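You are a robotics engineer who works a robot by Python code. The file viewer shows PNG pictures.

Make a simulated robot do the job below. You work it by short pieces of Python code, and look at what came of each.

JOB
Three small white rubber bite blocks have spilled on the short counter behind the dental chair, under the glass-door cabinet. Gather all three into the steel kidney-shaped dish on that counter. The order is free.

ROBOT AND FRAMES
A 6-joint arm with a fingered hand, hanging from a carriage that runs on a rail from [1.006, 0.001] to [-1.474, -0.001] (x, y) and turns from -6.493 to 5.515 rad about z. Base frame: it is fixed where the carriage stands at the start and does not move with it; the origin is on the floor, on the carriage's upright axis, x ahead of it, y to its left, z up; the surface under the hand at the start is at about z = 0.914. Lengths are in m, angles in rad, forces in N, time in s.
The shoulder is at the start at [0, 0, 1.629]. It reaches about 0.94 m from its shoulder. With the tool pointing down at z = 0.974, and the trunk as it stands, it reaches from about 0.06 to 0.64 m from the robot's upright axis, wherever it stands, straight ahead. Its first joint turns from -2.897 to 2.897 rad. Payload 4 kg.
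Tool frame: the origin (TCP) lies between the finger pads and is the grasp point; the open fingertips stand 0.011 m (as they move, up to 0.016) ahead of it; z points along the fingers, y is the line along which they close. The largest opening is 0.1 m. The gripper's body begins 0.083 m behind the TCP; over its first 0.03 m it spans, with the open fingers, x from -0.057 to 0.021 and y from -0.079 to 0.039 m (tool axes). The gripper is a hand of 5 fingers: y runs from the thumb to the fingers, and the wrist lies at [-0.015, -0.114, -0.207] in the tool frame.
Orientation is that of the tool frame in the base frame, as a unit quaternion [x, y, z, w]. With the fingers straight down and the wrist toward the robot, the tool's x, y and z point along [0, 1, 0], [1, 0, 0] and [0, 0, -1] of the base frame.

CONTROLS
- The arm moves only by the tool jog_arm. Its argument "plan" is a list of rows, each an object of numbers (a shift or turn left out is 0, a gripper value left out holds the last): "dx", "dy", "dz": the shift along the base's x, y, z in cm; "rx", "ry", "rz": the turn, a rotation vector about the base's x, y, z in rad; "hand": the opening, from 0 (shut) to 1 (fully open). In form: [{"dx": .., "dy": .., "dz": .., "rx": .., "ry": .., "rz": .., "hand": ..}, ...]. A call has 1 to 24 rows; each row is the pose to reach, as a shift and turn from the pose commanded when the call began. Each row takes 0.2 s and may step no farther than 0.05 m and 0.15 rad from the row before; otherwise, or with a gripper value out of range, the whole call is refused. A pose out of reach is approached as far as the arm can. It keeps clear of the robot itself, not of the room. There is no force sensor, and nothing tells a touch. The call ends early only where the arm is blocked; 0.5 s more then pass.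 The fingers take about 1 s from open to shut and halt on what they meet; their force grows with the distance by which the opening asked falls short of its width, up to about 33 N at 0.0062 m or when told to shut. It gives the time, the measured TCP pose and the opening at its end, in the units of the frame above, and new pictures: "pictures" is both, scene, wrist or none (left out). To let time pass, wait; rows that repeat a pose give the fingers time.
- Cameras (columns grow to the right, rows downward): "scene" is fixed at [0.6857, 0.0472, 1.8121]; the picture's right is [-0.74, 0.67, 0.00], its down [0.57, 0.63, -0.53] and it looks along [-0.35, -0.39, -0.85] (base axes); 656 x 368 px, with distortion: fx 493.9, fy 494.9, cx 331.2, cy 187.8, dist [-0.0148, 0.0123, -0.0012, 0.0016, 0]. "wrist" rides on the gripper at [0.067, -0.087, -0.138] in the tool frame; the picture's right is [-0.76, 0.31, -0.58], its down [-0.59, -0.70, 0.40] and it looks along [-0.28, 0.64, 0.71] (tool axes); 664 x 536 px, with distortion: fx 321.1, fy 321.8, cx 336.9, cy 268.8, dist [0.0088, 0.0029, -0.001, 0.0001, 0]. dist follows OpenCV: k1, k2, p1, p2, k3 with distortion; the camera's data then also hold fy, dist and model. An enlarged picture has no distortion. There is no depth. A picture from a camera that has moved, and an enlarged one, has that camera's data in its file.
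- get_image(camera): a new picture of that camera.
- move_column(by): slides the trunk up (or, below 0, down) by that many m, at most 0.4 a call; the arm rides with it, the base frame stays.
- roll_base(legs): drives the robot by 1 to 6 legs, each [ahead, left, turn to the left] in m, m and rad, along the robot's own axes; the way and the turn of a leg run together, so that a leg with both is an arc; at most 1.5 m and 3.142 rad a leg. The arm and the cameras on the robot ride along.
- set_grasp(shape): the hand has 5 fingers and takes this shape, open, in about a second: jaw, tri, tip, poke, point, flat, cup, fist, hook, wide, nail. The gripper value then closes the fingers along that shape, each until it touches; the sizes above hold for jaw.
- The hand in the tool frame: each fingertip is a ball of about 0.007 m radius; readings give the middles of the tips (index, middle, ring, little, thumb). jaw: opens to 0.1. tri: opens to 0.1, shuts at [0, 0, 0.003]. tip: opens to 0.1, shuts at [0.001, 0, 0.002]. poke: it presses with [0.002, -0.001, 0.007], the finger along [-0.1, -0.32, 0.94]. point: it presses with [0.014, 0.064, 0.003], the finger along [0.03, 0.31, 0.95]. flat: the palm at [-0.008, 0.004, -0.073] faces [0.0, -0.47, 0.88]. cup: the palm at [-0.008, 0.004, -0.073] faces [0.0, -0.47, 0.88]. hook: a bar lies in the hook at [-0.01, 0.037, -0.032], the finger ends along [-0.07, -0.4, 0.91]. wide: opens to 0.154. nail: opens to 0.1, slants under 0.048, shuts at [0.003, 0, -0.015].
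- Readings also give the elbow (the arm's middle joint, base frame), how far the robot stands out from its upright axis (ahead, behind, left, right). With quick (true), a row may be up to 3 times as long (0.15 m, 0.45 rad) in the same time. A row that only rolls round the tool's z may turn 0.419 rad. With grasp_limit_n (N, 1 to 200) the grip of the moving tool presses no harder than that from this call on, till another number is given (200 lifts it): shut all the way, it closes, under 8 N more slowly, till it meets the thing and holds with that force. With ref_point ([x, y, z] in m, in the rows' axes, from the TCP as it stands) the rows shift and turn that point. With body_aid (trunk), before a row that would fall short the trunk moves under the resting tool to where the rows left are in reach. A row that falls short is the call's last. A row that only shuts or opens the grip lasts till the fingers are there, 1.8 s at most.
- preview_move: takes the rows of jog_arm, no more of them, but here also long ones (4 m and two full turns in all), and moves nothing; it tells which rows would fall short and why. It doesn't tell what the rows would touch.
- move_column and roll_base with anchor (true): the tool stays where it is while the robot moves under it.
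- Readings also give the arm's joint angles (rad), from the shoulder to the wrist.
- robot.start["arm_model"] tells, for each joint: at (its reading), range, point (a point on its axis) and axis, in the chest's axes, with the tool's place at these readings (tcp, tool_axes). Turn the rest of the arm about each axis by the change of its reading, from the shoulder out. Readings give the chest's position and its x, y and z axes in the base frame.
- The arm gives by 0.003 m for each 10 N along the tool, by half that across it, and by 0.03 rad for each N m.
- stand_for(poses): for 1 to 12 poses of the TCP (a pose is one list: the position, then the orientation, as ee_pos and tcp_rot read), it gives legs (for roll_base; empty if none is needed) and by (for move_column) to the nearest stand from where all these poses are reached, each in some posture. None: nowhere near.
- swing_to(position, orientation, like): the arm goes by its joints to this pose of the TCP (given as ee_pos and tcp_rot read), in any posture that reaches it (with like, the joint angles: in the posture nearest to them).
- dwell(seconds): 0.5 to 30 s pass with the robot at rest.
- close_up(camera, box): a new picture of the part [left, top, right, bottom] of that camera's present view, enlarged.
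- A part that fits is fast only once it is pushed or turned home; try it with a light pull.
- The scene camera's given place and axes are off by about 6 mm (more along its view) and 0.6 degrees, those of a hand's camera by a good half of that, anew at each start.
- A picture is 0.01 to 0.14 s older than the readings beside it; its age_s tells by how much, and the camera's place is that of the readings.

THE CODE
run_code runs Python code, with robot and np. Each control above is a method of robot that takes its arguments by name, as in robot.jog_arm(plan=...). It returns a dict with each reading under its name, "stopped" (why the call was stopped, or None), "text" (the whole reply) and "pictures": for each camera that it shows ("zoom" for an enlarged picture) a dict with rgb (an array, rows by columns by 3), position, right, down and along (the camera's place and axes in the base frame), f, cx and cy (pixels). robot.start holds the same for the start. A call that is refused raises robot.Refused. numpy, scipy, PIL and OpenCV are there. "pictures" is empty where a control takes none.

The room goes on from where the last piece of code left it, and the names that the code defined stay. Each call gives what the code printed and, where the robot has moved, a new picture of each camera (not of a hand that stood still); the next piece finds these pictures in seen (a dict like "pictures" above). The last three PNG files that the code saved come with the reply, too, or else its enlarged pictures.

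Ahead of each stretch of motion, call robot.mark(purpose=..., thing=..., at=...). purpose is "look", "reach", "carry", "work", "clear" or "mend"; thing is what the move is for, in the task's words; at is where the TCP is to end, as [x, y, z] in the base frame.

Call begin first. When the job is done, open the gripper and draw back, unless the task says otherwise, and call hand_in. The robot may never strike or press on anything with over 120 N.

Request:
begin()

```text
The code runs in /workdir/runs/start0.
clock: 0.0
ee_pos: [0.5477, -0.3728, 1.2111]
tcp_rot: [0.707, 0.707, 0.0, 0.0]
gripper_width: 0.0997
shape: jaw
fingertips: [[0.0069, 0.0555, 0.0], [-0.0114, 0.0564, 0.0044], [-0.0282, 0.057, 0.0003], [-0.0433, 0.0533, -0.0206], [0.0001, -0.0584, 0.0035]]
joint angles: [0.85, 0.798, 0.0, 0.979, -1.108, -1.042, 0.309]
elbow: [0.1943, -0.2165, 1.3968]
trunk travel left (down, up): [-0.582, 0.018]
robot x, y, heading: [-0.002, 0.0009, 0.0]
stands out: [0.619, 0.1, 0.1, 0.46]
chest position: [-0.0006, -0.0007, 1.6299]
chest axes: [[1.0, 0.0, 0.0], [0.0, 1.0, 0.0], [0.0, 0.0, 1.0]]
at 0 s; pictures: scene, wrist
```

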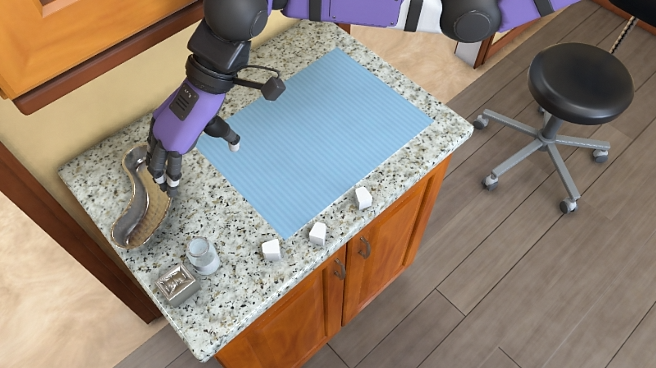

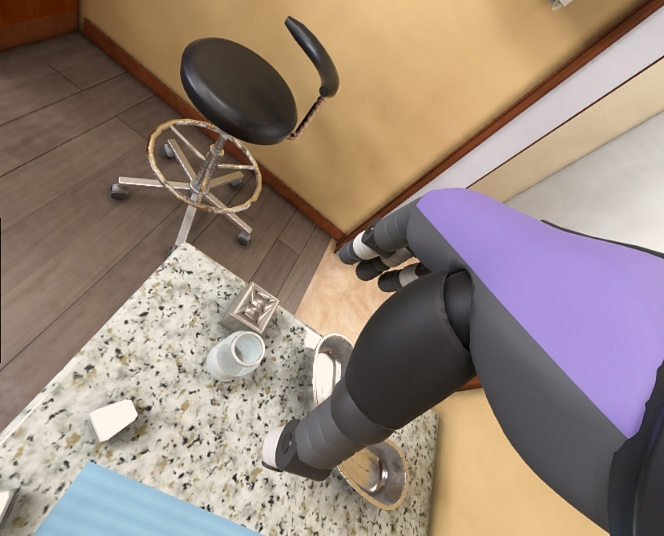

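```python
import numpy as np, cv2, json
from PIL import Image
S=robot.start
print(S.keys())
for k,v in S.items():
    if k not in('pictures',): print(k, v)
for c,p in S['pictures'].items():
    print(c,{k:v for k,v in p.items() if k!='rgb'})
z1=robot.close_up(camera='scene',box=[240,170,400,280])
z2=robot.close_up(camera='scene',box=[80,130,260,320])
print(z1['text'])
print({k:v for k,v in z1['pictures']['zoom'].items() if k!='rgb'}, z1['pictures']['zoom']['rgb'].shape)
```

```text
dict_keys(['stopped', 'text', 'clock', 'ee_pos', 'tcp_rot', 'gripper_width', 'shape', 'fingertips', 'joint angles', 'elbow', 'trunk travel left (down, up)', 'robot x, y, heading', 'stands out', 'chest position', 'chest axes', 'pictures', 'arm_model'])
stopped None
text clock: 0.0
ee_pos: [0.5477, -0.3728, 1.2111]
tcp_rot: [0.707, 0.707, 0.0, 0.0]
gripper_width: 0.0997
shape: jaw
fingertips: [[0.0069, 0.0555, 0.0], [-0.0114, 0.0564, 0.0044], [-0.0282, 0.057, 0.0003], [-0.0433, 0.0533, -0.0206], [0.0001, -0.0584, 0.0035]]
joint angles: [0.85, 0.798, 0.0, 0.979, -1.108, -1.042, 0.309]
elbow: [0.1943, -0.2165, 1.3968]
trunk travel left (down, up): [-0.582, 0.018]
robot x, y, heading: [-0.002, 0.0009, 0.0]
stands out: [0.619, 0.1, 0.1, 0.46]
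chest position: [-0.0006, -0.0007, 1.6299]
chest axes: [[1.0, 0.0, 0.0], [0.0, 1.0, 0.0], [0.0, 0.0, 1.0]]
clock 0.0
ee_pos [0.5477, -0.3728, 1.2111]
tcp_rot [0.707, 0.707, 0.0, 0.0]
gripper_width 0.0997
shape jaw
fingertips [[0.0069, 0.0555, 0.0], [-0.0114, 0.0564, 0.0044], [-0.0282, 0.057, 0.0003], [-0.0433, 0.0533, -0.0206], [0.0001, -0.0584, 0.0035]]
joint angles [0.85, 0.798, 0.0, 0.979, -1.108, -1.042, 0.309]
elbow [0.1943, -0.2165, 1.3968]
trunk travel left (down, up) [-0.582, 0.018]
robot x, y, heading [-0.002, 0.0009, 0.0]
stands out [0.619, 0.1, 0.1, 0.46]
chest position [-0.0006, -0.0007, 1.6299]
chest axes [[1.0, 0.0, 0.0], [0.0, 1.0, 0.0], [0.0, 0.0, 1.0]]
arm_model {'at': [0.84945, 0.79709, 0.0, 0.98, -1.10794, -1.04144, 0.30945], 'range': [[-2.86234, 2.86234], [-1.15192, 2.16421], [0.0, 0.0], [0.03491, 2.56563], [-1.46608, 1.46608], [-2.00713, 2.00713], [-3.00197, 3.00197]], 'point': [[0.0, 0.0, 0.1028], [0.0, 0.0, 0.0], [0.0526, -0.0598, -0.0778], [0.1926, -0.219, -0.2325], [0.3591, -0.4083, -0.2181], [0.4342, -0.3878, -0.211], [0.4763, -0.3878, -0.2669]], 'axis': [[0.0, 0.0, -1.0], [-0.7509, -0.6604, 0.0], [0.0, 0.0, 0.0], [-0.7509, -0.6604, 0.0], [0.1352, -0.1538, -0.9788], [0.2432, -0.9525, 0.1832], [0.6018, 0.0, -0.7987]], 'slides': [False, False, False, False, False, False, False], 'tcp': [0.5484, -0.3728, -0.4179], 'tool_axes': [[0.0001, 1.0, 0.0], [1.0, -0.0001, -0.0001], [-0.0001, 0.0, -1.0]]}
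scene {'position': array([0.6857, 0.0472, 1.8121]), 'right': array([-0.7426,  0.6698,  0.    ]), 'down': array([ 0.5693,  0.6312, -0.5267]), 'along': array([-0.3528, -0.3911, -0.8501]), 'f': 493.9, 'cx': 331.2, 'cy': 187.8, 'fy': 494.9, 'dist': array([-0.0148,  0.0123, -0.0012,  0.0016,  0.    ]), 'model': 'radial', 'age_s': 0.032}
wrist {'position': array([ 0.4613, -0.306 ,  1.3483]), 'right': array([ 0.3077, -0.7571,  0.5763]), 'down': array([-0.7023, -0.5894, -0.3993]), 'along': array([ 0.6419, -0.2819, -0.713 ]), 'f': 321.1, 'cx': 336.9, 'cy': 268.8, 'fy': 321.8, 'dist': array([ 0.0088,  0.0029, -0.001 ,  0.0001,  0.    ]), 'model': 'radial', 'age_s': 0.02}
3.39 times; it has an f, cx and cy of its own
{'position': array([0.6857, 0.0472, 1.8121]), 'right': array([-0.7426,  0.6698,  0.    ]), 'down': array([ 0.5693,  0.6312, -0.5267]), 'along': array([-0.3528, -0.3911, -0.8501]), 'f': 1675.2, 'cx': 366.2, 'cy': 60.0, 'age_s': 0.032} (373, 656, 3)
at 0 s; pictures: 002_zoom.png, 003_zoom.png
```

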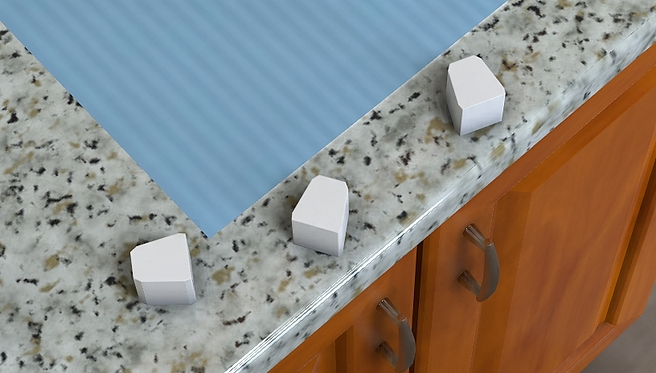

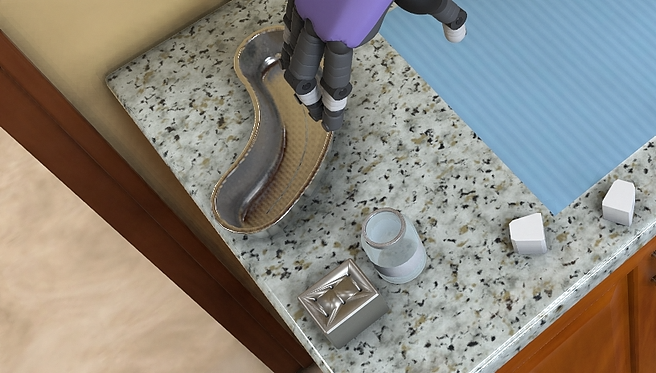

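```python
def zoom(cam,box,name):
    r=robot.close_up(camera=cam,box=box)
    p=r['pictures']['zoom']
    Image.fromarray(p['rgb']).save(name+'.png')
    print(name,r['text'].split('\n')[0],p['rgb'].shape,p['f'],p['cx'],p['cy'])
    return p
A1=zoom('scene',[235,225,335,275],'A1')
A2=zoom('scene',[300,180,400,230],'A2')
W1=zoom('wrist',[60,370,170,470],'W1')
```

```text
A1 6.55 times; it has an f, cx and cy of its own (373, 656, 3) 3233.4 631.1 -220.6
A2 6.56 times; it has an f, cx and cy of its own (373, 656, 3) 3241.4 204.7 73.8
W1 5.39 times; it has an f, cx and cy of its own (536, 664, 3) 1732.0 1519.8 -541.6
at 0 s; pictures: A1.png, A2.png, W1.png
```

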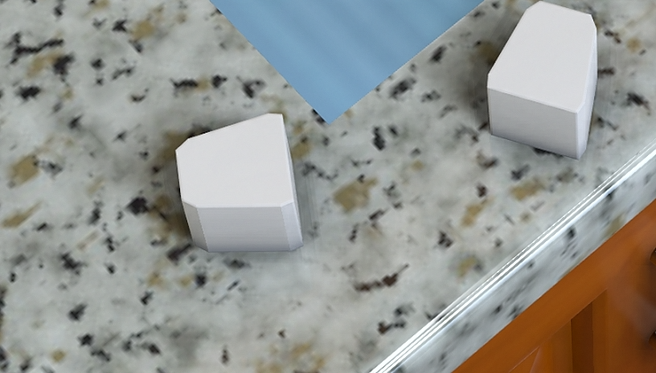

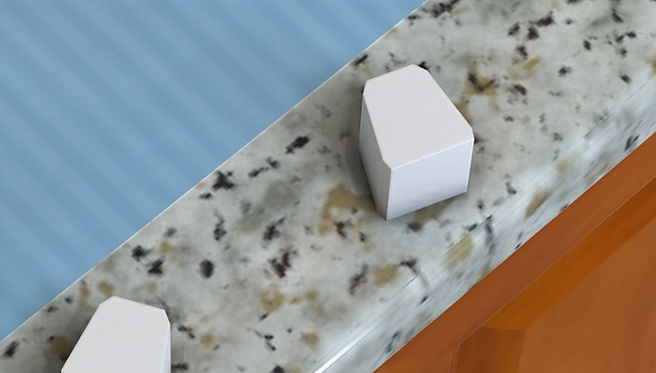

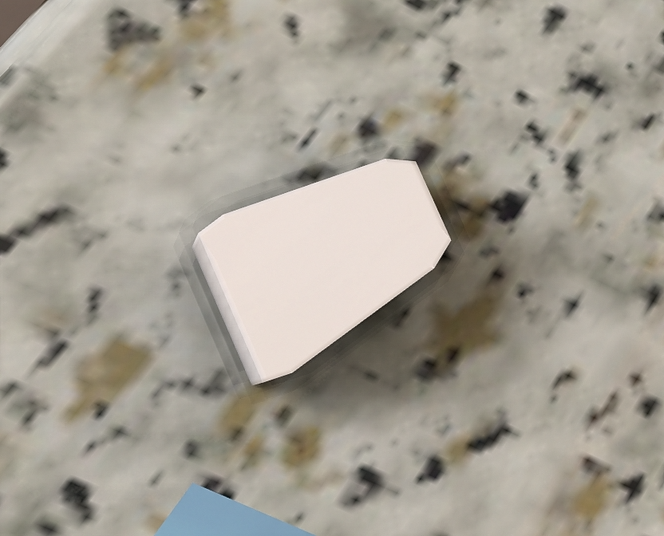

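```python
def ray(p,u,v):
    if 'dist' in p and p.get('dist') is not None:
        K=np.array([[p['f'],0,p['cx']],[0,p.get('fy',p['f']),p['cy']],[0,0,1]])
        x,y=cv2.undistortPoints(np.array([[[u,v]]],float),K,np.array(p['dist']))[0,0]
    else:
        x,y=(u-p['cx'])/p['f'],(v-p['cy'])/p['f']
    d=np.array(p['right'])*x+np.array(p['down'])*y+np.array(p['along'])
    return np.array(p['position']),d/np.linalg.norm(d)
def onz(p,u,v,z):
    o,d=ray(p,u,v); return o+d*(z-o[2])/d[2]
def tri(*obs):
    A=np.zeros((3,3));b=np.zeros(3);rs=[ray(*o) for o in obs]
    for o,d in rs:
        M=np.eye(3)-np.outer(d,d);A+=M;b+=M@o
    X=np.linalg.solve(A,b)
    return X,[float(np.linalg.norm(np.cross(X-o,d))) for o,d in rs]
def proj(p,X):
    X=np.atleast_2d(X)-p['position']
    c=np.stack([X@p['right'],X@p['down'],X@p['along']],1)
    if p.get('dist') is not None:
        K=np.array([[p['f'],0,p['cx']],[0,p.get('fy',p['f']),p['cy']],[0,0,1]])
        return cv2.projectPoints(c,np.zeros(3),np.zeros(3),K,np.array(p['dist']))[0][:,0]
    return np.stack([p['cx']+p['f']*c[:,0]/c[:,2],p['cy']+p['f']*c[:,1]/c[:,2]],1)
np.set_printoptions(precision=4,suppress=True)
print('mat corner',tri((A1,329,124),(W1,194,484)))
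print(onz(A1,329,124,.914),onz(W1,194,484,.914))
topA=[(176,150),(188,138),(268,113),(283,114),(294,200),(283,206),(199,207),(182,201)]
topW=[(450,240),(434,268),(293,373),(255,383),(197,236),(223,214),(385,159),(416,161)]
for a,w in zip(topA,topW): print(tri((A1,*a),(W1,*w)))
print('bottom A',[onz(A1,*a,.914) for a in [(192,245),(208,252),(290,252),(303,245)]])
for z in (.934,.939,.944):print(z,[onz(A1,*a,z) for a in [(182,201),(199,207),(283,206),(294,200)]])
Wd=zoom('wrist',[290,320,450,520],'Wd')
Ad=zoom('scene',[95,135,185,260],'Ad')
Aj=zoom('scene',[140,225,240,315],'Aj')
```

```text
mat corner (array([ 0.4639, -0.3247,  0.9319]), [0.0064032460614842175, 0.006403246061484183])
[ 0.465  -0.3357  0.914 ] [ 0.4583 -0.322   0.914 ]
(array([ 0.5089, -0.3354,  0.9585]), [0.00693269030165213, 0.006932690301652137])
(array([ 0.5041, -0.3358,  0.9592]), [0.006919622113382343, 0.006919622113382503])
(array([ 0.4822, -0.3262,  0.9615]), [0.006611524659300747, 0.0066115246593007725])
(array([ 0.4792, -0.3223,  0.9631]), [0.006932394501923986, 0.0069323945019239795])
(array([ 0.4935, -0.3004,  0.9601]), [0.006615144370415613, 0.006615144370415606])
(array([ 0.4974, -0.3013,  0.9599]), [0.006193875968069048, 0.006193875968069014])
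(array([ 0.5152, -0.3175,  0.9577]), [0.006432651726188782, 0.006432651726188701])
(array([ 0.5173, -0.3223,  0.957 ]), [0.006731716439218932, 0.00673171643921891])
bottom A [array([ 0.5208, -0.3322,  0.914 ]), array([ 0.5187, -0.3272,  0.914 ]), array([ 0.5004, -0.3107,  0.914 ]), array([ 0.4961, -0.3099,  0.914 ])]
0.934 [array([ 0.518 , -0.3368,  0.934 ]), array([ 0.5155, -0.332 ,  0.934 ]), array([ 0.4969, -0.3156,  0.934 ]), array([ 0.4933, -0.3149,  0.934 ])]
0.939 [array([ 0.519 , -0.3347,  0.939 ]), array([ 0.5165, -0.3298,  0.939 ]), array([ 0.498 , -0.3135,  0.939 ]), array([ 0.4943, -0.3129,  0.939 ])]
0.944 [array([ 0.5199, -0.3325,  0.944 ]), array([ 0.5174, -0.3276,  0.944 ]), array([ 0.499 , -0.3115,  0.944 ]), array([ 0.4954, -0.3108,  0.944 ])]
Wd 2.70 times; it has an f, cx and cy of its own (536, 664, 3) 867.4 242.8 -138.1
Ad 2.98 times; it has an f, cx and cy of its own (373, 656, 3) 1470.9 899.9 156.9
Aj 4.12 times; it has an f, cx and cy of its own (373, 656, 3) 2037.3 912.7 -153.6
at 0 s; pictures: Wd.png, Ad.png, Aj.png
```

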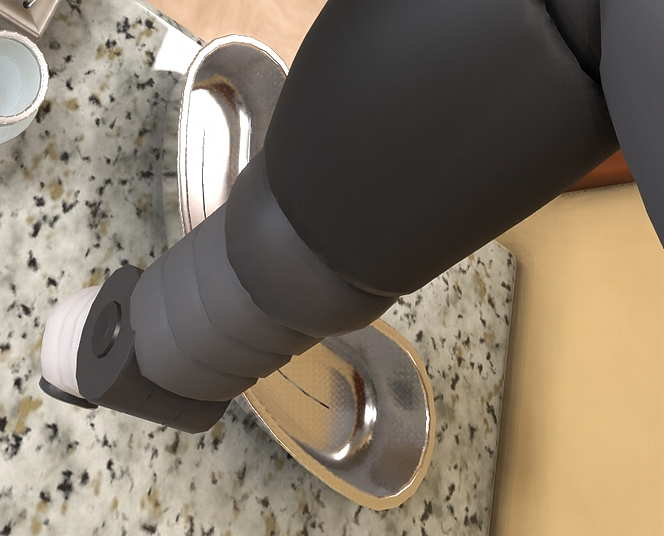

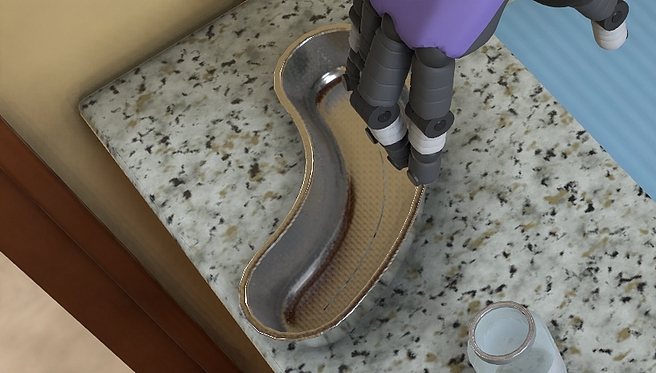

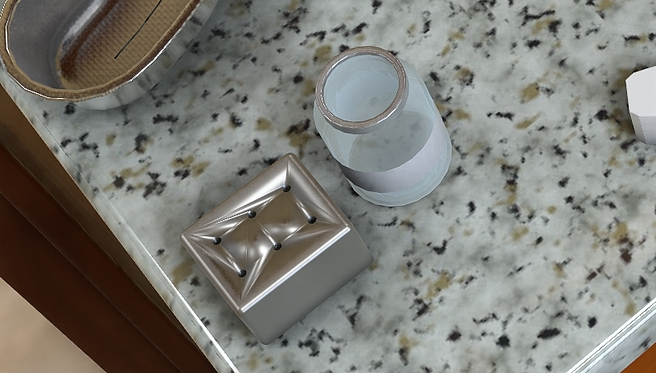

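```python
def ortho(p,x0,x1,y0,y1,z=.914,res=0.0005):
    xs=np.arange(x0,x1,res);ys=np.arange(y1,y0,-res)
    X,Y=np.meshgrid(xs,ys)
    P=np.stack([X.ravel(),Y.ravel(),np.full(X.size,z)],1)
    uv=proj(p,P).reshape(X.shape+(2,)).astype(np.float32)
    return cv2.remap(p['rgb'],uv[...,0],uv[...,1],cv2.INTER_CUBIC)
def grid(im,x0,x1,y0,y1,res,step=0.05):
    im=im.copy()
    for x in np.arange(np.ceil(x0/step)*step,x1,step):
        u=int(round((x-x0)/res));cv2.line(im,(u,0),(u,im.shape[0]),(255,0,0),1);cv2.putText(im,'%.2f'%x,(u+2,12),0,0.4,(255,0,0),1)
    for y in np.arange(np.ceil(y0/step)*step,y1,step):
        v=int(round((y1-y)/res));cv2.line(im,(0,v),(im.shape[1],v),(255,0,0),1);cv2.putText(im,'%.2f'%y,(2,v-2),0,0.4,(255,0,0),1)
    return im
sc0=S['pictures']['scene'];wr0=S['pictures']['wrist']
B=(-0.1,0.8,-0.8,-0.15)
Image.fromarray(grid(ortho(sc0,*B,res=.001),*B,.001)).save('o1.png')
Image.fromarray(grid(ortho(wr0,*B,res=.001),*B,.001)).save('o2.png')
```

```text
at 0 s; pictures: o1.png, o2.png
```

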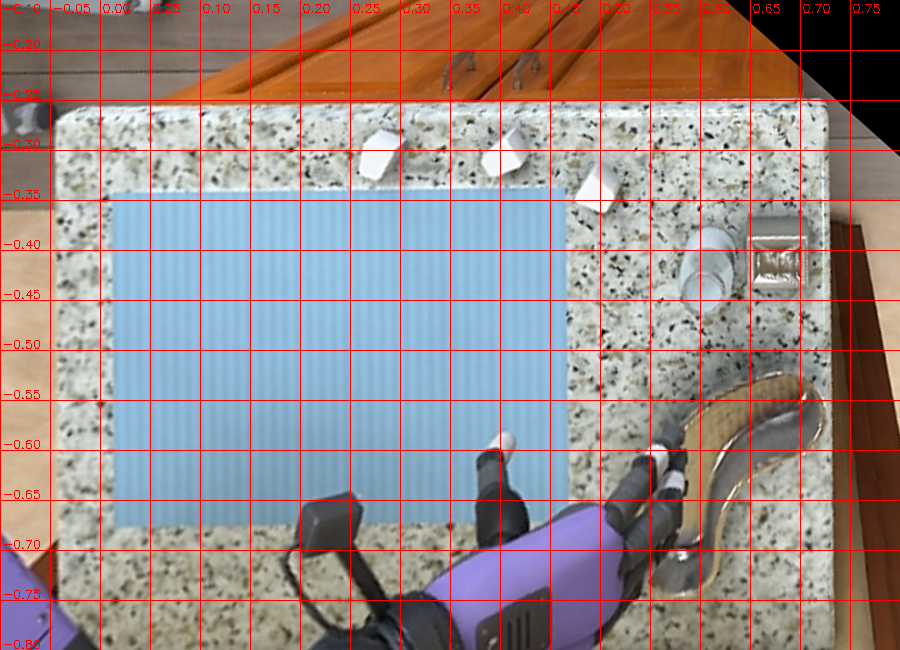

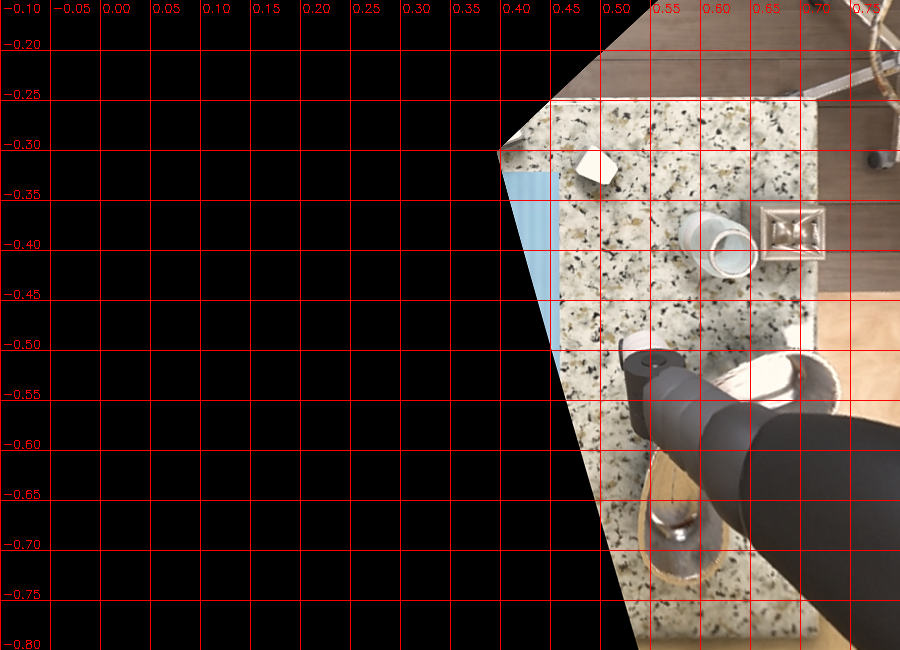

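```python
def zq(cam,box): return robot.close_up(camera=cam,box=box)['pictures']['zoom']
scZ=[zq('scene',b) for b in ([130,170,330,290],[130,260,330,368])]
wrZ=[zq('wrist',b) for b in ([0,330,240,530],[100,230,320,420],[150,370,380,536],[300,400,460,536])]
def matches(p,q,B,z=.914,res=.0005,w=28,sr=50,step=30,thr=.7):
    a=cv2.cvtColor(ortho(p,*B,z=z,res=res),cv2.COLOR_RGB2GRAY).astype(np.float32)
    b=cv2.cvtColor(ortho(q,*B,z=z,res=res),cv2.COLOR_RGB2GRAY).astype(np.float32)
    out=[]
    for v in range(w+sr,a.shape[0]-w-sr,step):
        for u in range(w+sr,a.shape[1]-w-sr,step):
            t=a[v-w:v+w+1,u-w:u+w+1]
            if t.min()<=0 or t.std()<10: continue
            m=cv2.matchTemplate(b[v-w-sr:v+w+sr+1,u-w-sr:u+w+sr+1],t,cv2.TM_CCOEFF_NORMED)
            _,mx,_,l=cv2.minMaxLoc(m)
            if mx<thr or min(l)==0 or max(l)==2*sr: continue
            def sp(a0,a1,a2): return .5*(a0-a2)/(a0-2*a1+a2)
            du=l[0]-sr+sp(*m[l[1],l[0]-1:l[0]+2]);dv=l[1]-sr+sp(*m[l[1]-1:l[1]+2,l[0]])
            P=np.array([B[0]+u*res,B[3]-v*res,z]);Q=P+np.array([du*res,-dv*res,0])
            out.append((P,Q,mx))
    return out
M=[]
for p in scZ:
    for q in wrZ:
        M+=matches(p,q,(.38,.78,-.8,-.2),thr=.8)
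print(len(M))
for P,Q,m in M[::3]: print(P[:2],(Q-P)[:2]*1000,round(m,2))
F1=zoom('scene',[140,120,260,200],'F1')
F2=zoom('wrist',[320,215,440,310],'F2')
F3=zoom('wrist',[240,400,360,500],'F3')
```

```text
337
[ 0.464 -0.239] [10.9997  2.1918] 0.83
[ 0.479 -0.284] [-6.6143 13.9392] 0.98
[ 0.524 -0.284] [-6.9178 13.6132] 0.99
[ 0.479 -0.299] [-6.6569 14.0757] 0.97
[ 0.449 -0.314] [-6.5444 14.5436] 0.99
[ 0.539 -0.314] [-7.1975 13.8259] 0.97
[ 0.449 -0.329] [-6.5639 14.6475] 0.98
[ 0.494 -0.329] [-2.5349 20.7343] 0.85
[ 0.569 -0.329] [-7.4318 13.7699] 0.98
[ 0.539 -0.344] [-7.3414 14.1449] 0.97
[ 0.584 -0.344] [-7.6238 13.8152] 0.98
[ 0.539 -0.359] [-7.4122 14.2054] 0.97
[ 0.584 -0.359] [-7.685  13.9355] 0.98
[ 0.464 -0.374] [-6.9557 14.8494] 0.98
[ 0.539 -0.374] [-7.4797 14.3619] 0.98
[ 0.464 -0.389] [-7.0154 15.0561] 0.97
[ 0.509 -0.389] [-7.3555 14.7945] 0.96
[ 0.464 -0.404] [-7.0833 15.1333] 0.97
[ 0.509 -0.404] [-7.4137 14.9553] 0.99
[ 0.464 -0.419] [-7.1986 15.4692] 0.98
[ 0.509 -0.419] [-7.5462 15.0813] 0.99
[ 0.554 -0.419] [-7.8917 14.7409] 0.97
[ 0.494 -0.434] [-7.411  15.3749] 0.98
[ 0.539 -0.434] [-7.8016 15.0963] 0.97
[ 0.509 -0.449] [-7.6299 15.4489] 0.98
[ 0.554 -0.449] [-8.031  15.0879] 0.99
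[ 0.524 -0.464] [-7.8773 15.563 ] 0.98
[ 0.479 -0.494] [-7.5794 16.2876] 0.97
[ 0.539 -0.329] [-7.2281 13.9736] 0.97
[ 0.539 -0.344] [-7.3371 14.1607] 0.97
[ 0.584 -0.344] [-7.6193 13.8318] 0.98
[ 0.554 -0.359] [-7.4823 14.1617] 0.98
[ 0.599 -0.359] [-7.7975 13.769 ] 0.96
[ 0.584 -0.374] [-7.8266 14.0809] 0.97
[ 0.689 -0.449] [-9.2509 14.1348] 0.92
[ 0.629 -0.464] [-8.7672 14.8382] 0.81
[ 0.674 -0.464] [-9.1578 14.4076] 0.97
[ 0.599 -0.479] [-8.5773 15.1289] 0.98
[ 0.644 -0.479] [-9.0029 14.7862] 0.97
[ 0.689 -0.479] [-9.4877 14.8067] 0.85
[ 0.629 -0.494] [-8.9349 15.1615] 0.98
[ 0.674 -0.494] [-9.4038 14.7848] 0.98
[ 0.644 -0.509] [-9.1491 15.1943] 0.97
[ 0.569 -0.344] [-7.5596 13.6241] 0.84
[ 0.524 -0.374] [-7.3242 14.3324] 0.84
[ 0.509 -0.389] [-7.1976 14.5984] 0.81
[ 0.494 -0.404] [-7.3452 15.002 ] 0.97
[ 0.539 -0.404] [-7.6718 14.7547] 0.97
[ 0.509 -0.419] [-7.5768 15.0536] 0.99
[ 0.554 -0.419] [-7.9267 14.7102] 0.97
[ 0.494 -0.434] [-7.4414 15.3477] 0.98
[ 0.539 -0.434] [-7.8395 15.0646] 0.98
[ 0.509 -0.449] [-7.6634 15.4185] 0.97
[ 0.554 -0.449] [-8.0605 15.0645] 0.99
[ 0.509 -0.464] [-7.7579 15.6324] 0.97
[ 0.554 -0.464] [-8.0943 15.2824] 0.96
[ 0.629 -0.464] [-8.8247 14.7834] 0.81
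[ 0.509 -0.479] [-7.8464 15.8677] 0.97
[ 0.554 -0.479] [-8.2808 15.4969] 0.97
[ 0.599 -0.479] [-8.634  15.0761] 0.98
[ 0.644 -0.479] [-9.0719 14.7226] 0.96
[ 0.509 -0.494] [-7.9188 16.0227] 0.99
[ 0.599 -0.494] [-8.8386 15.2986] 0.98
[ 0.644 -0.494] [-9.1359 14.9284] 0.98
[ 0.494 -0.509] [-7.9267 16.2143] 0.98
[ 0.614 -0.509] [-8.9786 15.307 ] 0.98
[ 0.659 -0.509] [-9.6063 15.4956] 0.89
[ 0.509 -0.524] [-8.1091 16.4498] 0.99
[ 0.494 -0.539] [-8.057  16.6716] 0.99
[ 0.509 -0.554] [-8.2299 16.8449] 0.96
[ 0.629 -0.584] [-18.9547  18.9493] 0.83
[ 0.629 -0.584] [-18.4896  19.4089] 0.84
[ 0.479 -0.239] [17.9137  2.2945] 0.9
[ 0.524 -0.239] [-8.601   1.8113] 0.93
[ 0.509 -0.284] [-6.7226 13.7375] 0.97
[ 0.554 -0.284] [-7.024  13.4265] 0.99
[ 0.554 -0.299] [-7.1052 13.5318] 0.99
[ 0.554 -0.314] [-7.1897 13.6765] 0.96
[ 0.569 -0.329] [-7.3955 13.725 ] 0.97
[ 0.584 -0.344] [-7.5657 13.7635] 0.98
[ 0.599 -0.359] [-7.8235 13.6992] 0.96
[ 0.569 -0.239] [24.5837  1.6997] 0.87
[ 0.614 -0.239] [21.7631  1.3975] 0.96
[ 0.659 -0.239] [-18.6987   0.9396] 0.94
[ 0.599 -0.254] [4.5707 1.6449] 0.81
[ 0.719 -0.269] [ -9.8603 -10.6306] 0.87
[ 0.584 -0.284] [-7.2234 13.2393] 0.96
[ 0.629 -0.284] [-7.4529 12.879 ] 0.98
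[ 0.674 -0.284] [-7.8111 12.5128] 0.99
[ 0.719 -0.284] [-8.8684 11.977 ] 0.92
[ 0.554 -0.299] [-7.1034 13.5489] 0.99
[ 0.599 -0.299] [-7.3897 13.1617] 0.98
[ 0.644 -0.299] [-7.7013 12.9354] 0.98
[ 0.689 -0.299] [-7.918  12.5487] 0.99
[ 0.734 -0.299] [-9.9526 11.2193] 0.91
[ 0.569 -0.314] [-7.2885 13.5855] 0.97
[ 0.614 -0.314] [-7.5522 13.2096] 0.96
[ 0.659 -0.314] [-7.8863 12.9006] 0.99
[ 0.704 -0.314] [-8.1402 12.6307] 0.98
[ 0.554 -0.329] [-7.2931 13.8326] 0.97
[ 0.599 -0.329] [-7.5719 13.4902] 0.99
[ 0.644 -0.329] [-7.9258 13.2032] 0.98
[ 0.689 -0.329] [-8.2152 12.8408] 0.96
[ 0.569 -0.344] [-7.4725 13.8555] 0.99
[ 0.614 -0.344] [-7.843  13.5191] 0.98
[ 0.659 -0.344] [-8.1616 13.1914] 0.97
[ 0.704 -0.344] [-8.3721 12.9052] 0.98
[ 0.599 -0.359] [-7.8149 13.7164] 0.95
[ 0.644 -0.359] [-8.0452 13.4473] 0.94
[ 0.599 -0.374] [-7.9347 14.0979] 0.91
[ 0.734 -0.419] [-12.3475  -6.2345] 0.84
[ 0.689 -0.449] [-9.1762 14.1168] 0.92
[ 0.569 -0.344] [-7.5113 13.5794] 0.85
F1 4.66 times; it has an f, cx and cy of its own (373, 656, 3) 2300.6 941.0 315.5
F2 5.54 times; it has an f, cx and cy of its own (536, 664, 3) 1778.4 93.3 302.8
F3 5.41 times; it has an f, cx and cy of its own (536, 664, 3) 1736.1 530.9 -707.1
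at 0 s; pictures: F1.png, F2.png, F3.png
```

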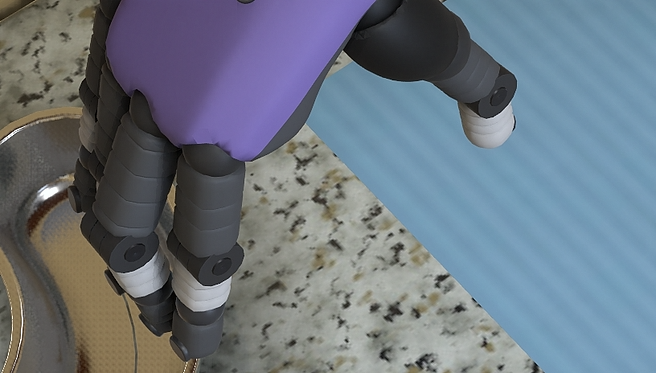

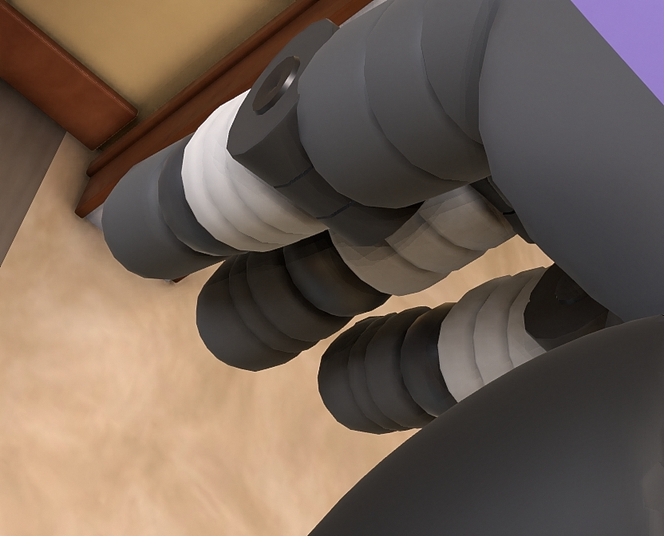

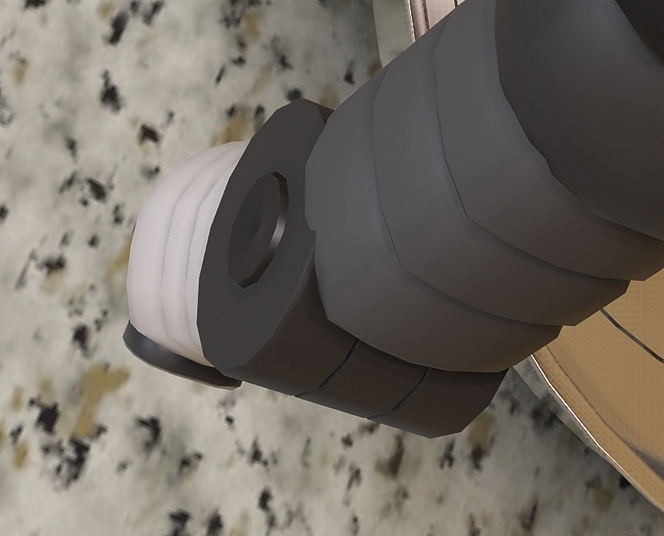

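```python
from scipy.spatial.transform import Rotation as Rot
def tipsW(r):
    R=Rot.from_quat(r['tcp_rot']).as_matrix()
    return np.array(r['ee_pos'])+np.array(r['fingertips'])@R.T
T0=tipsW(S)
def drawtips(p,T,name,rad=.007):
    im=p['rgb'].copy()
    for t,uv in zip(T,proj(p,T)):
        r=p['f']*rad/((t-p['position'])@p['along'])
        cv2.circle(im,tuple(int(round(a)) for a in uv),int(round(r)),(255,0,0),1)
        print(name,uv,r)
    Image.fromarray(im).save(name+'.png')
drawtips(F1,T0,'t1');drawtips(F2,T0,'t2');drawtips(F3,T0,'t3')
```

```text
t1 [234.5683 344.4575] 22.954205147752962
t1 [203.3075 315.8541] 22.613190785503182
t1 [168.6332 275.8851] 22.522318726710427
t1 [133.0036 201.3382] 22.85980079713906
t1 [524.2119 135.5478] 21.54701296735692
t2 [179.237  220.1227] 60.49125970103651
t2 [271.7516 322.2146] 57.990755056512675
t2 [395.1371 386.3373] 57.40306730695009
t2 [609.3009 419.1811] 61.069505169627206
t2 [-191.7114 1286.4697] 90.80416700736708
t3 [ 614.7929 -787.8108] 59.05244937413938
t3 [ 705.1071 -688.1471] 56.61142029555311
t3 [ 825.5577 -625.5497] 56.03771094894065
t3 [1034.6276 -593.4871] 59.616941028446796
t3 [252.6677 253.1727] 88.64435129413516
at 0 s; pictures: t1.png, t2.png, t3.png
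```

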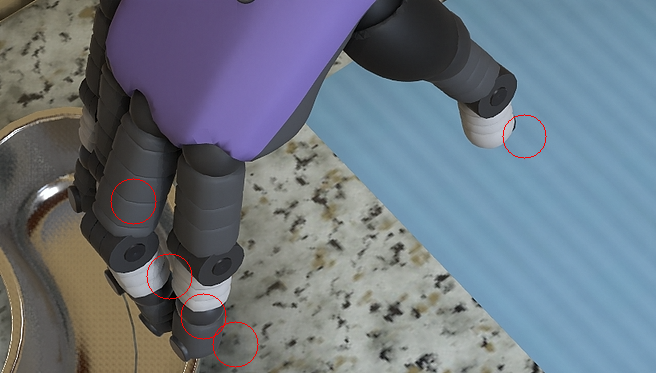

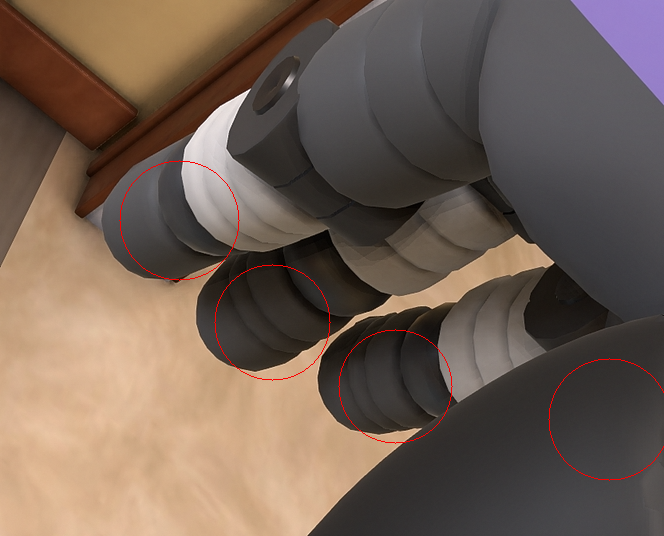

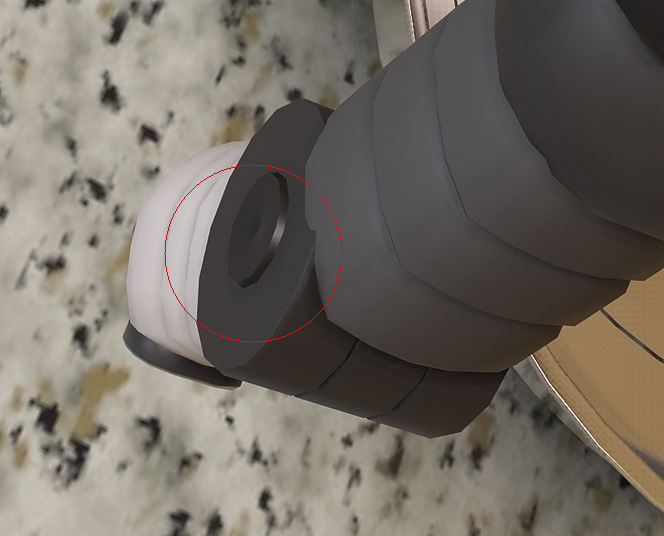

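```python
from scipy.optimize import least_squares
def corr(p,c):
    # c: rotvec (camera axes), shift (camera axes)
    R=np.stack([p['right'],p['down'],p['along']],1)
    U,_,Vt=np.linalg.svd(R);R=U@Vt
    R2=R@Rot.from_rotvec(c[:3]).as_matrix()
    q=dict(p);q['right'],q['down'],q['along']=R2.T
    q['position']=np.array(p['position'])+R@c[3:6]
    return q
good=[(P,Q) for P,Q,m in M if m>.955 and np.linalg.norm((Q-P)[:2]-[-.0078,.0145])<.0035]
Pg=np.array([g[0] for g in good]);Qg=np.array([g[1] for g in good])
s_=dict(A1);w_=dict(W1)
uvP=proj(s_,Pg);uvQ=proj(w_,Qg)
def onzs(p,uv,z):
    d=np.outer((uv[:,0]-p['cx'])/p['f'],p['right'])+np.outer((uv[:,1]-p['cy'])/p['f'],p['down'])+p['along']
    return p['position']+d*((z-p['position'][2])/d[:,2])[:,None]
def res(x):
    cs,cw,z=x[:6],x[6:12],x[12]
    r=[((onzs(corr(s_,cs),uvP,z)-onzs(corr(w_,cw),uvQ,z))[:,:2]/.0005).ravel()]
    r.append(((proj(corr(F1,cs),T0[[0,1,4]])-[[197,338],[161,314],[488,128]])/5).ravel())
    r.append(((proj(corr(F2,cw),T0[[0,1,2]])-[[160,221],[253,314],[375,378]])/6).ravel())
    r.append(((proj(corr(F3,cw),T0[[4]])-[[215,255]])/20).ravel())
    for a,w in zip(topA,topW):
        r.append([tri((corr(A1,cs),*a),(corr(W1,cw),*w))[1][0]/.0005])
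    r+= [cs[:3]/.007,cs[3:]/np.array([.004,.004,.007]),cw[:3]/.004,cw[3:]/.0025,[(z-.914)/.002]]
    return np.concatenate(r)
f=least_squares(res,np.r_[np.zeros(12),.914],x_scale=.001)
cs,cw,zt=f.x[:6],f.x[6:12],f.x[12]
print(cs,cw,zt,np.sqrt(np.mean(f.fun**2)));print(f.fun[-35:])
print(np.sqrt(np.diag(np.linalg.inv(f.jac.T@f.jac))))
for a,w in zip(topA,topW): print(tri((corr(A1,cs),*a),(corr(W1,cw),*w)))
print('mat corner',tri((corr(A1,cs),329,124),(corr(W1,cw),194,484)))
print('bottom A',[onz(corr(A1,cs),*a,zt) for a in [(192,245),(208,252),(290,252),(303,245)]])
```

```text
[-0.0054  0.0072  0.0044  0.0055 -0.0008  0.0029] [-0.0008  0.0018 -0.0008  0.002   0.0005  0.    ] 0.9147944787442155 0.16826187653686941
[-0.3038  0.0385  0.6165 -0.8995 -0.1095 -0.2803 -0.1879 -1.0442 -0.1683
  0.5099  0.0711  0.5491  0.4267 -0.4732  0.3354  0.3129  0.4103  0.3956
  0.0579  1.0031  1.0846  0.5915 -0.7645  1.03    0.6306  1.3673 -0.2011
  0.4128 -0.1919  0.4453 -0.2016  0.7977  0.187   0.0048  0.3972]
[0.0015 0.0022 0.0027 0.0018 0.0015 0.0033 0.0023 0.0021 0.0025 0.0006
 0.0006 0.0012 0.0016]
(array([ 0.505 , -0.3344,  0.9468]), [0.00016769361543831553, 0.00016769361543803198])
(array([ 0.5001, -0.3349,  0.9471]), [0.00015643026267824175, 0.0001564302626781702])
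(array([ 0.4776, -0.3257,  0.9465]), [0.000205173300463533, 0.0002051733004635214])
(array([ 0.4745, -0.3217,  0.9476]), [0.00019781352461620635, 0.00019781352461629805])
(array([ 0.4894, -0.299 ,  0.9462]), [2.892654042850097e-05, 2.8926540428633882e-05])
(array([ 0.4934, -0.2998,  0.9465]), [0.0005015318638308669, 0.0005015318638309327])
(array([ 0.5115, -0.3161,  0.9464]), [0.000542295377433557, 0.0005422953774336416])
(array([ 0.5137, -0.3209,  0.9459]), [0.0002957690891689084, 0.00029576908916898197])
mat corner (array([ 0.4585, -0.3246,  0.9135]), [0.00027135120492340444, 0.00027135120492358534])
bottom A [array([ 0.5142, -0.3208,  0.9148]), array([ 0.512 , -0.3159,  0.9148]), array([ 0.494 , -0.2994,  0.9148]), array([ 0.4897, -0.2985,  0.9148])]
at 0 s; pictures: none, as the robot has not moved
```

```python
Z=[zq('scene',b) for b in ([225,222,325,278],[270,205,370,261],[315,170,415,226])]
ims=[];ctr=[(.495,-.318),(.395,-.29),(.277,-.29)]
for p,c in zip(Z,ctr):
    B=(c[0]-.04,c[0]+.04,c[1]-.04,c[1]+.04)
    ims.append(grid(ortho(corr(p,cs),*B,z=.9465,res=.0002)[:400,:400],*B,.0002,step=.01))
Image.fromarray(np.hstack(ims)).save('blocks.png')
B=(.48,.78,-.78,-.34)
a=grid(ortho(corr(zq('scene',[90,130,250,320]),cs),*B,z=.955,res=.0006),*B,.0006)
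b=grid(ortho(corr(zq('wrist',[190,260,450,536]),cw),*B,z=.955,res=.0006),*B,.0006)
Image.fromarray(np.hstack([a,b])).save('dish.png')
```

```text
at 0 s; pictures: blocks.png, dish.png
```

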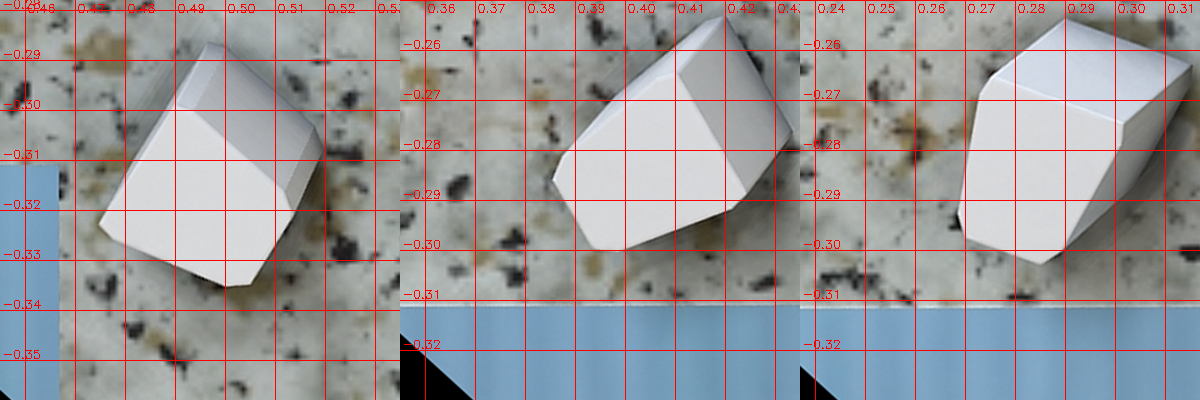

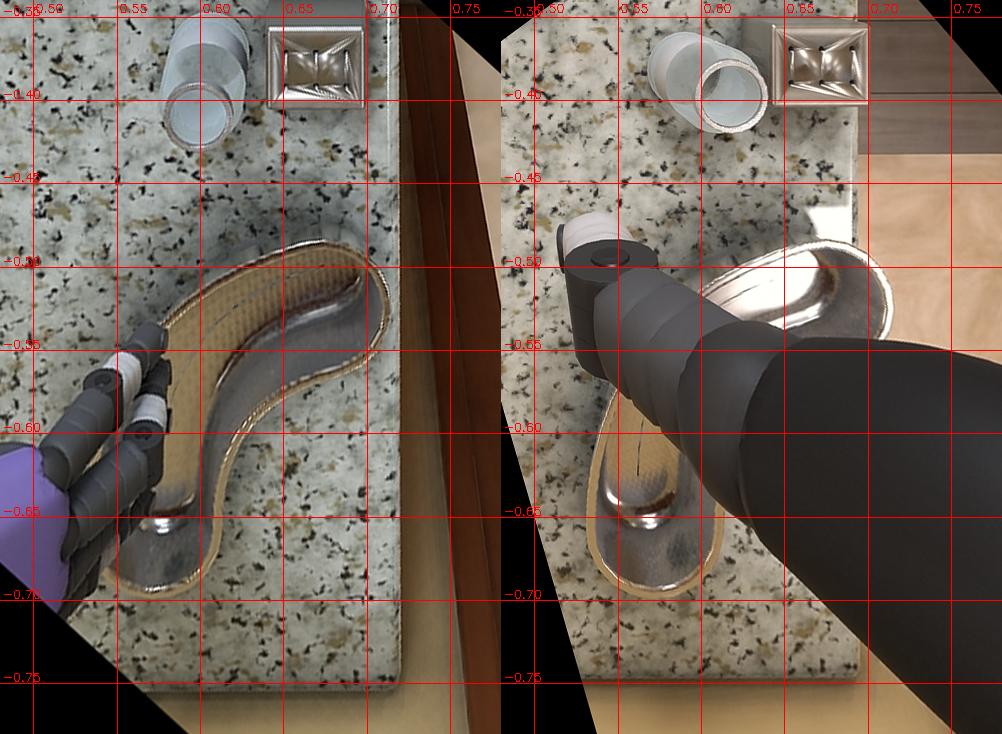

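```python
C1=zoom('scene',[0,0,300,170],'C1')
C2=zoom('wrist',[400,280,664,536],'C2')
sc=corr(sc0,cs);wr=corr(wr0,cw)
for uv in [(10,98),(22,114),(0,88),(200,18),(170,0),(100,48),(100,72)]:
    print(uv,[onz(sc,*uv,z) for z in (1.25,1.3,1.37,1.45)])
print(wr['position'],[onz(wr,465,388,z) for z in (1.0,1.1,1.2)])
```

```text
C1 2.17 times; it has an f, cx and cy of its own (373, 656, 3) 1071.4 723.6 409.5
C2 2.11 times; it has an f, cx and cy of its own (536, 664, 3) 678.0 -38.1 -23.7
(10, 98) [array([ 0.6974, -0.6431,  1.25  ]), array([ 0.6959, -0.5813,  1.3   ]), array([ 0.6937, -0.4947,  1.37  ]), array([ 0.6912, -0.3959,  1.45  ])]
(22, 114) [array([ 0.6974, -0.6013,  1.25  ]), array([ 0.6959, -0.5432,  1.3   ]), array([ 0.6937, -0.4619,  1.37  ]), array([ 0.6912, -0.369 ,  1.45  ])]
(0, 88) [array([ 0.7002, -0.6727,  1.25  ]), array([ 0.6984, -0.6083,  1.3   ]), array([ 0.6959, -0.518 ,  1.37  ]), array([ 0.6931, -0.4149,  1.45  ])]
(200, 18) [array([ 0.3846, -0.5982,  1.25  ]), array([ 0.411 , -0.5404,  1.3   ]), array([ 0.4479, -0.4595,  1.37  ]), array([ 0.4901, -0.367 ,  1.45  ])]
(170, 0) [array([ 0.3967, -0.6719,  1.25  ]), array([ 0.422 , -0.6075,  1.3   ]), array([ 0.4574, -0.5174,  1.37  ]), array([ 0.4979, -0.4144,  1.45  ])]
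(100, 48) [array([ 0.5448, -0.6476,  1.25  ]), array([ 0.5569, -0.5854,  1.3   ]), array([ 0.5738, -0.4983,  1.37  ]), array([ 0.5932, -0.3987,  1.45  ])]
(100, 72) [array([ 0.5709, -0.5999,  1.25  ]), array([ 0.5806, -0.5419,  1.3   ]), array([ 0.5943, -0.4608,  1.37  ]), array([ 0.6099, -0.3681,  1.45  ])]
[ 0.4616 -0.3078  1.3493] [array([ 0.7414, -0.7531,  1.    ]), array([ 0.6613, -0.6256,  1.1   ]), array([ 0.5811, -0.4981,  1.2   ])]
at 0 s; pictures: C1.png, C2.png
```

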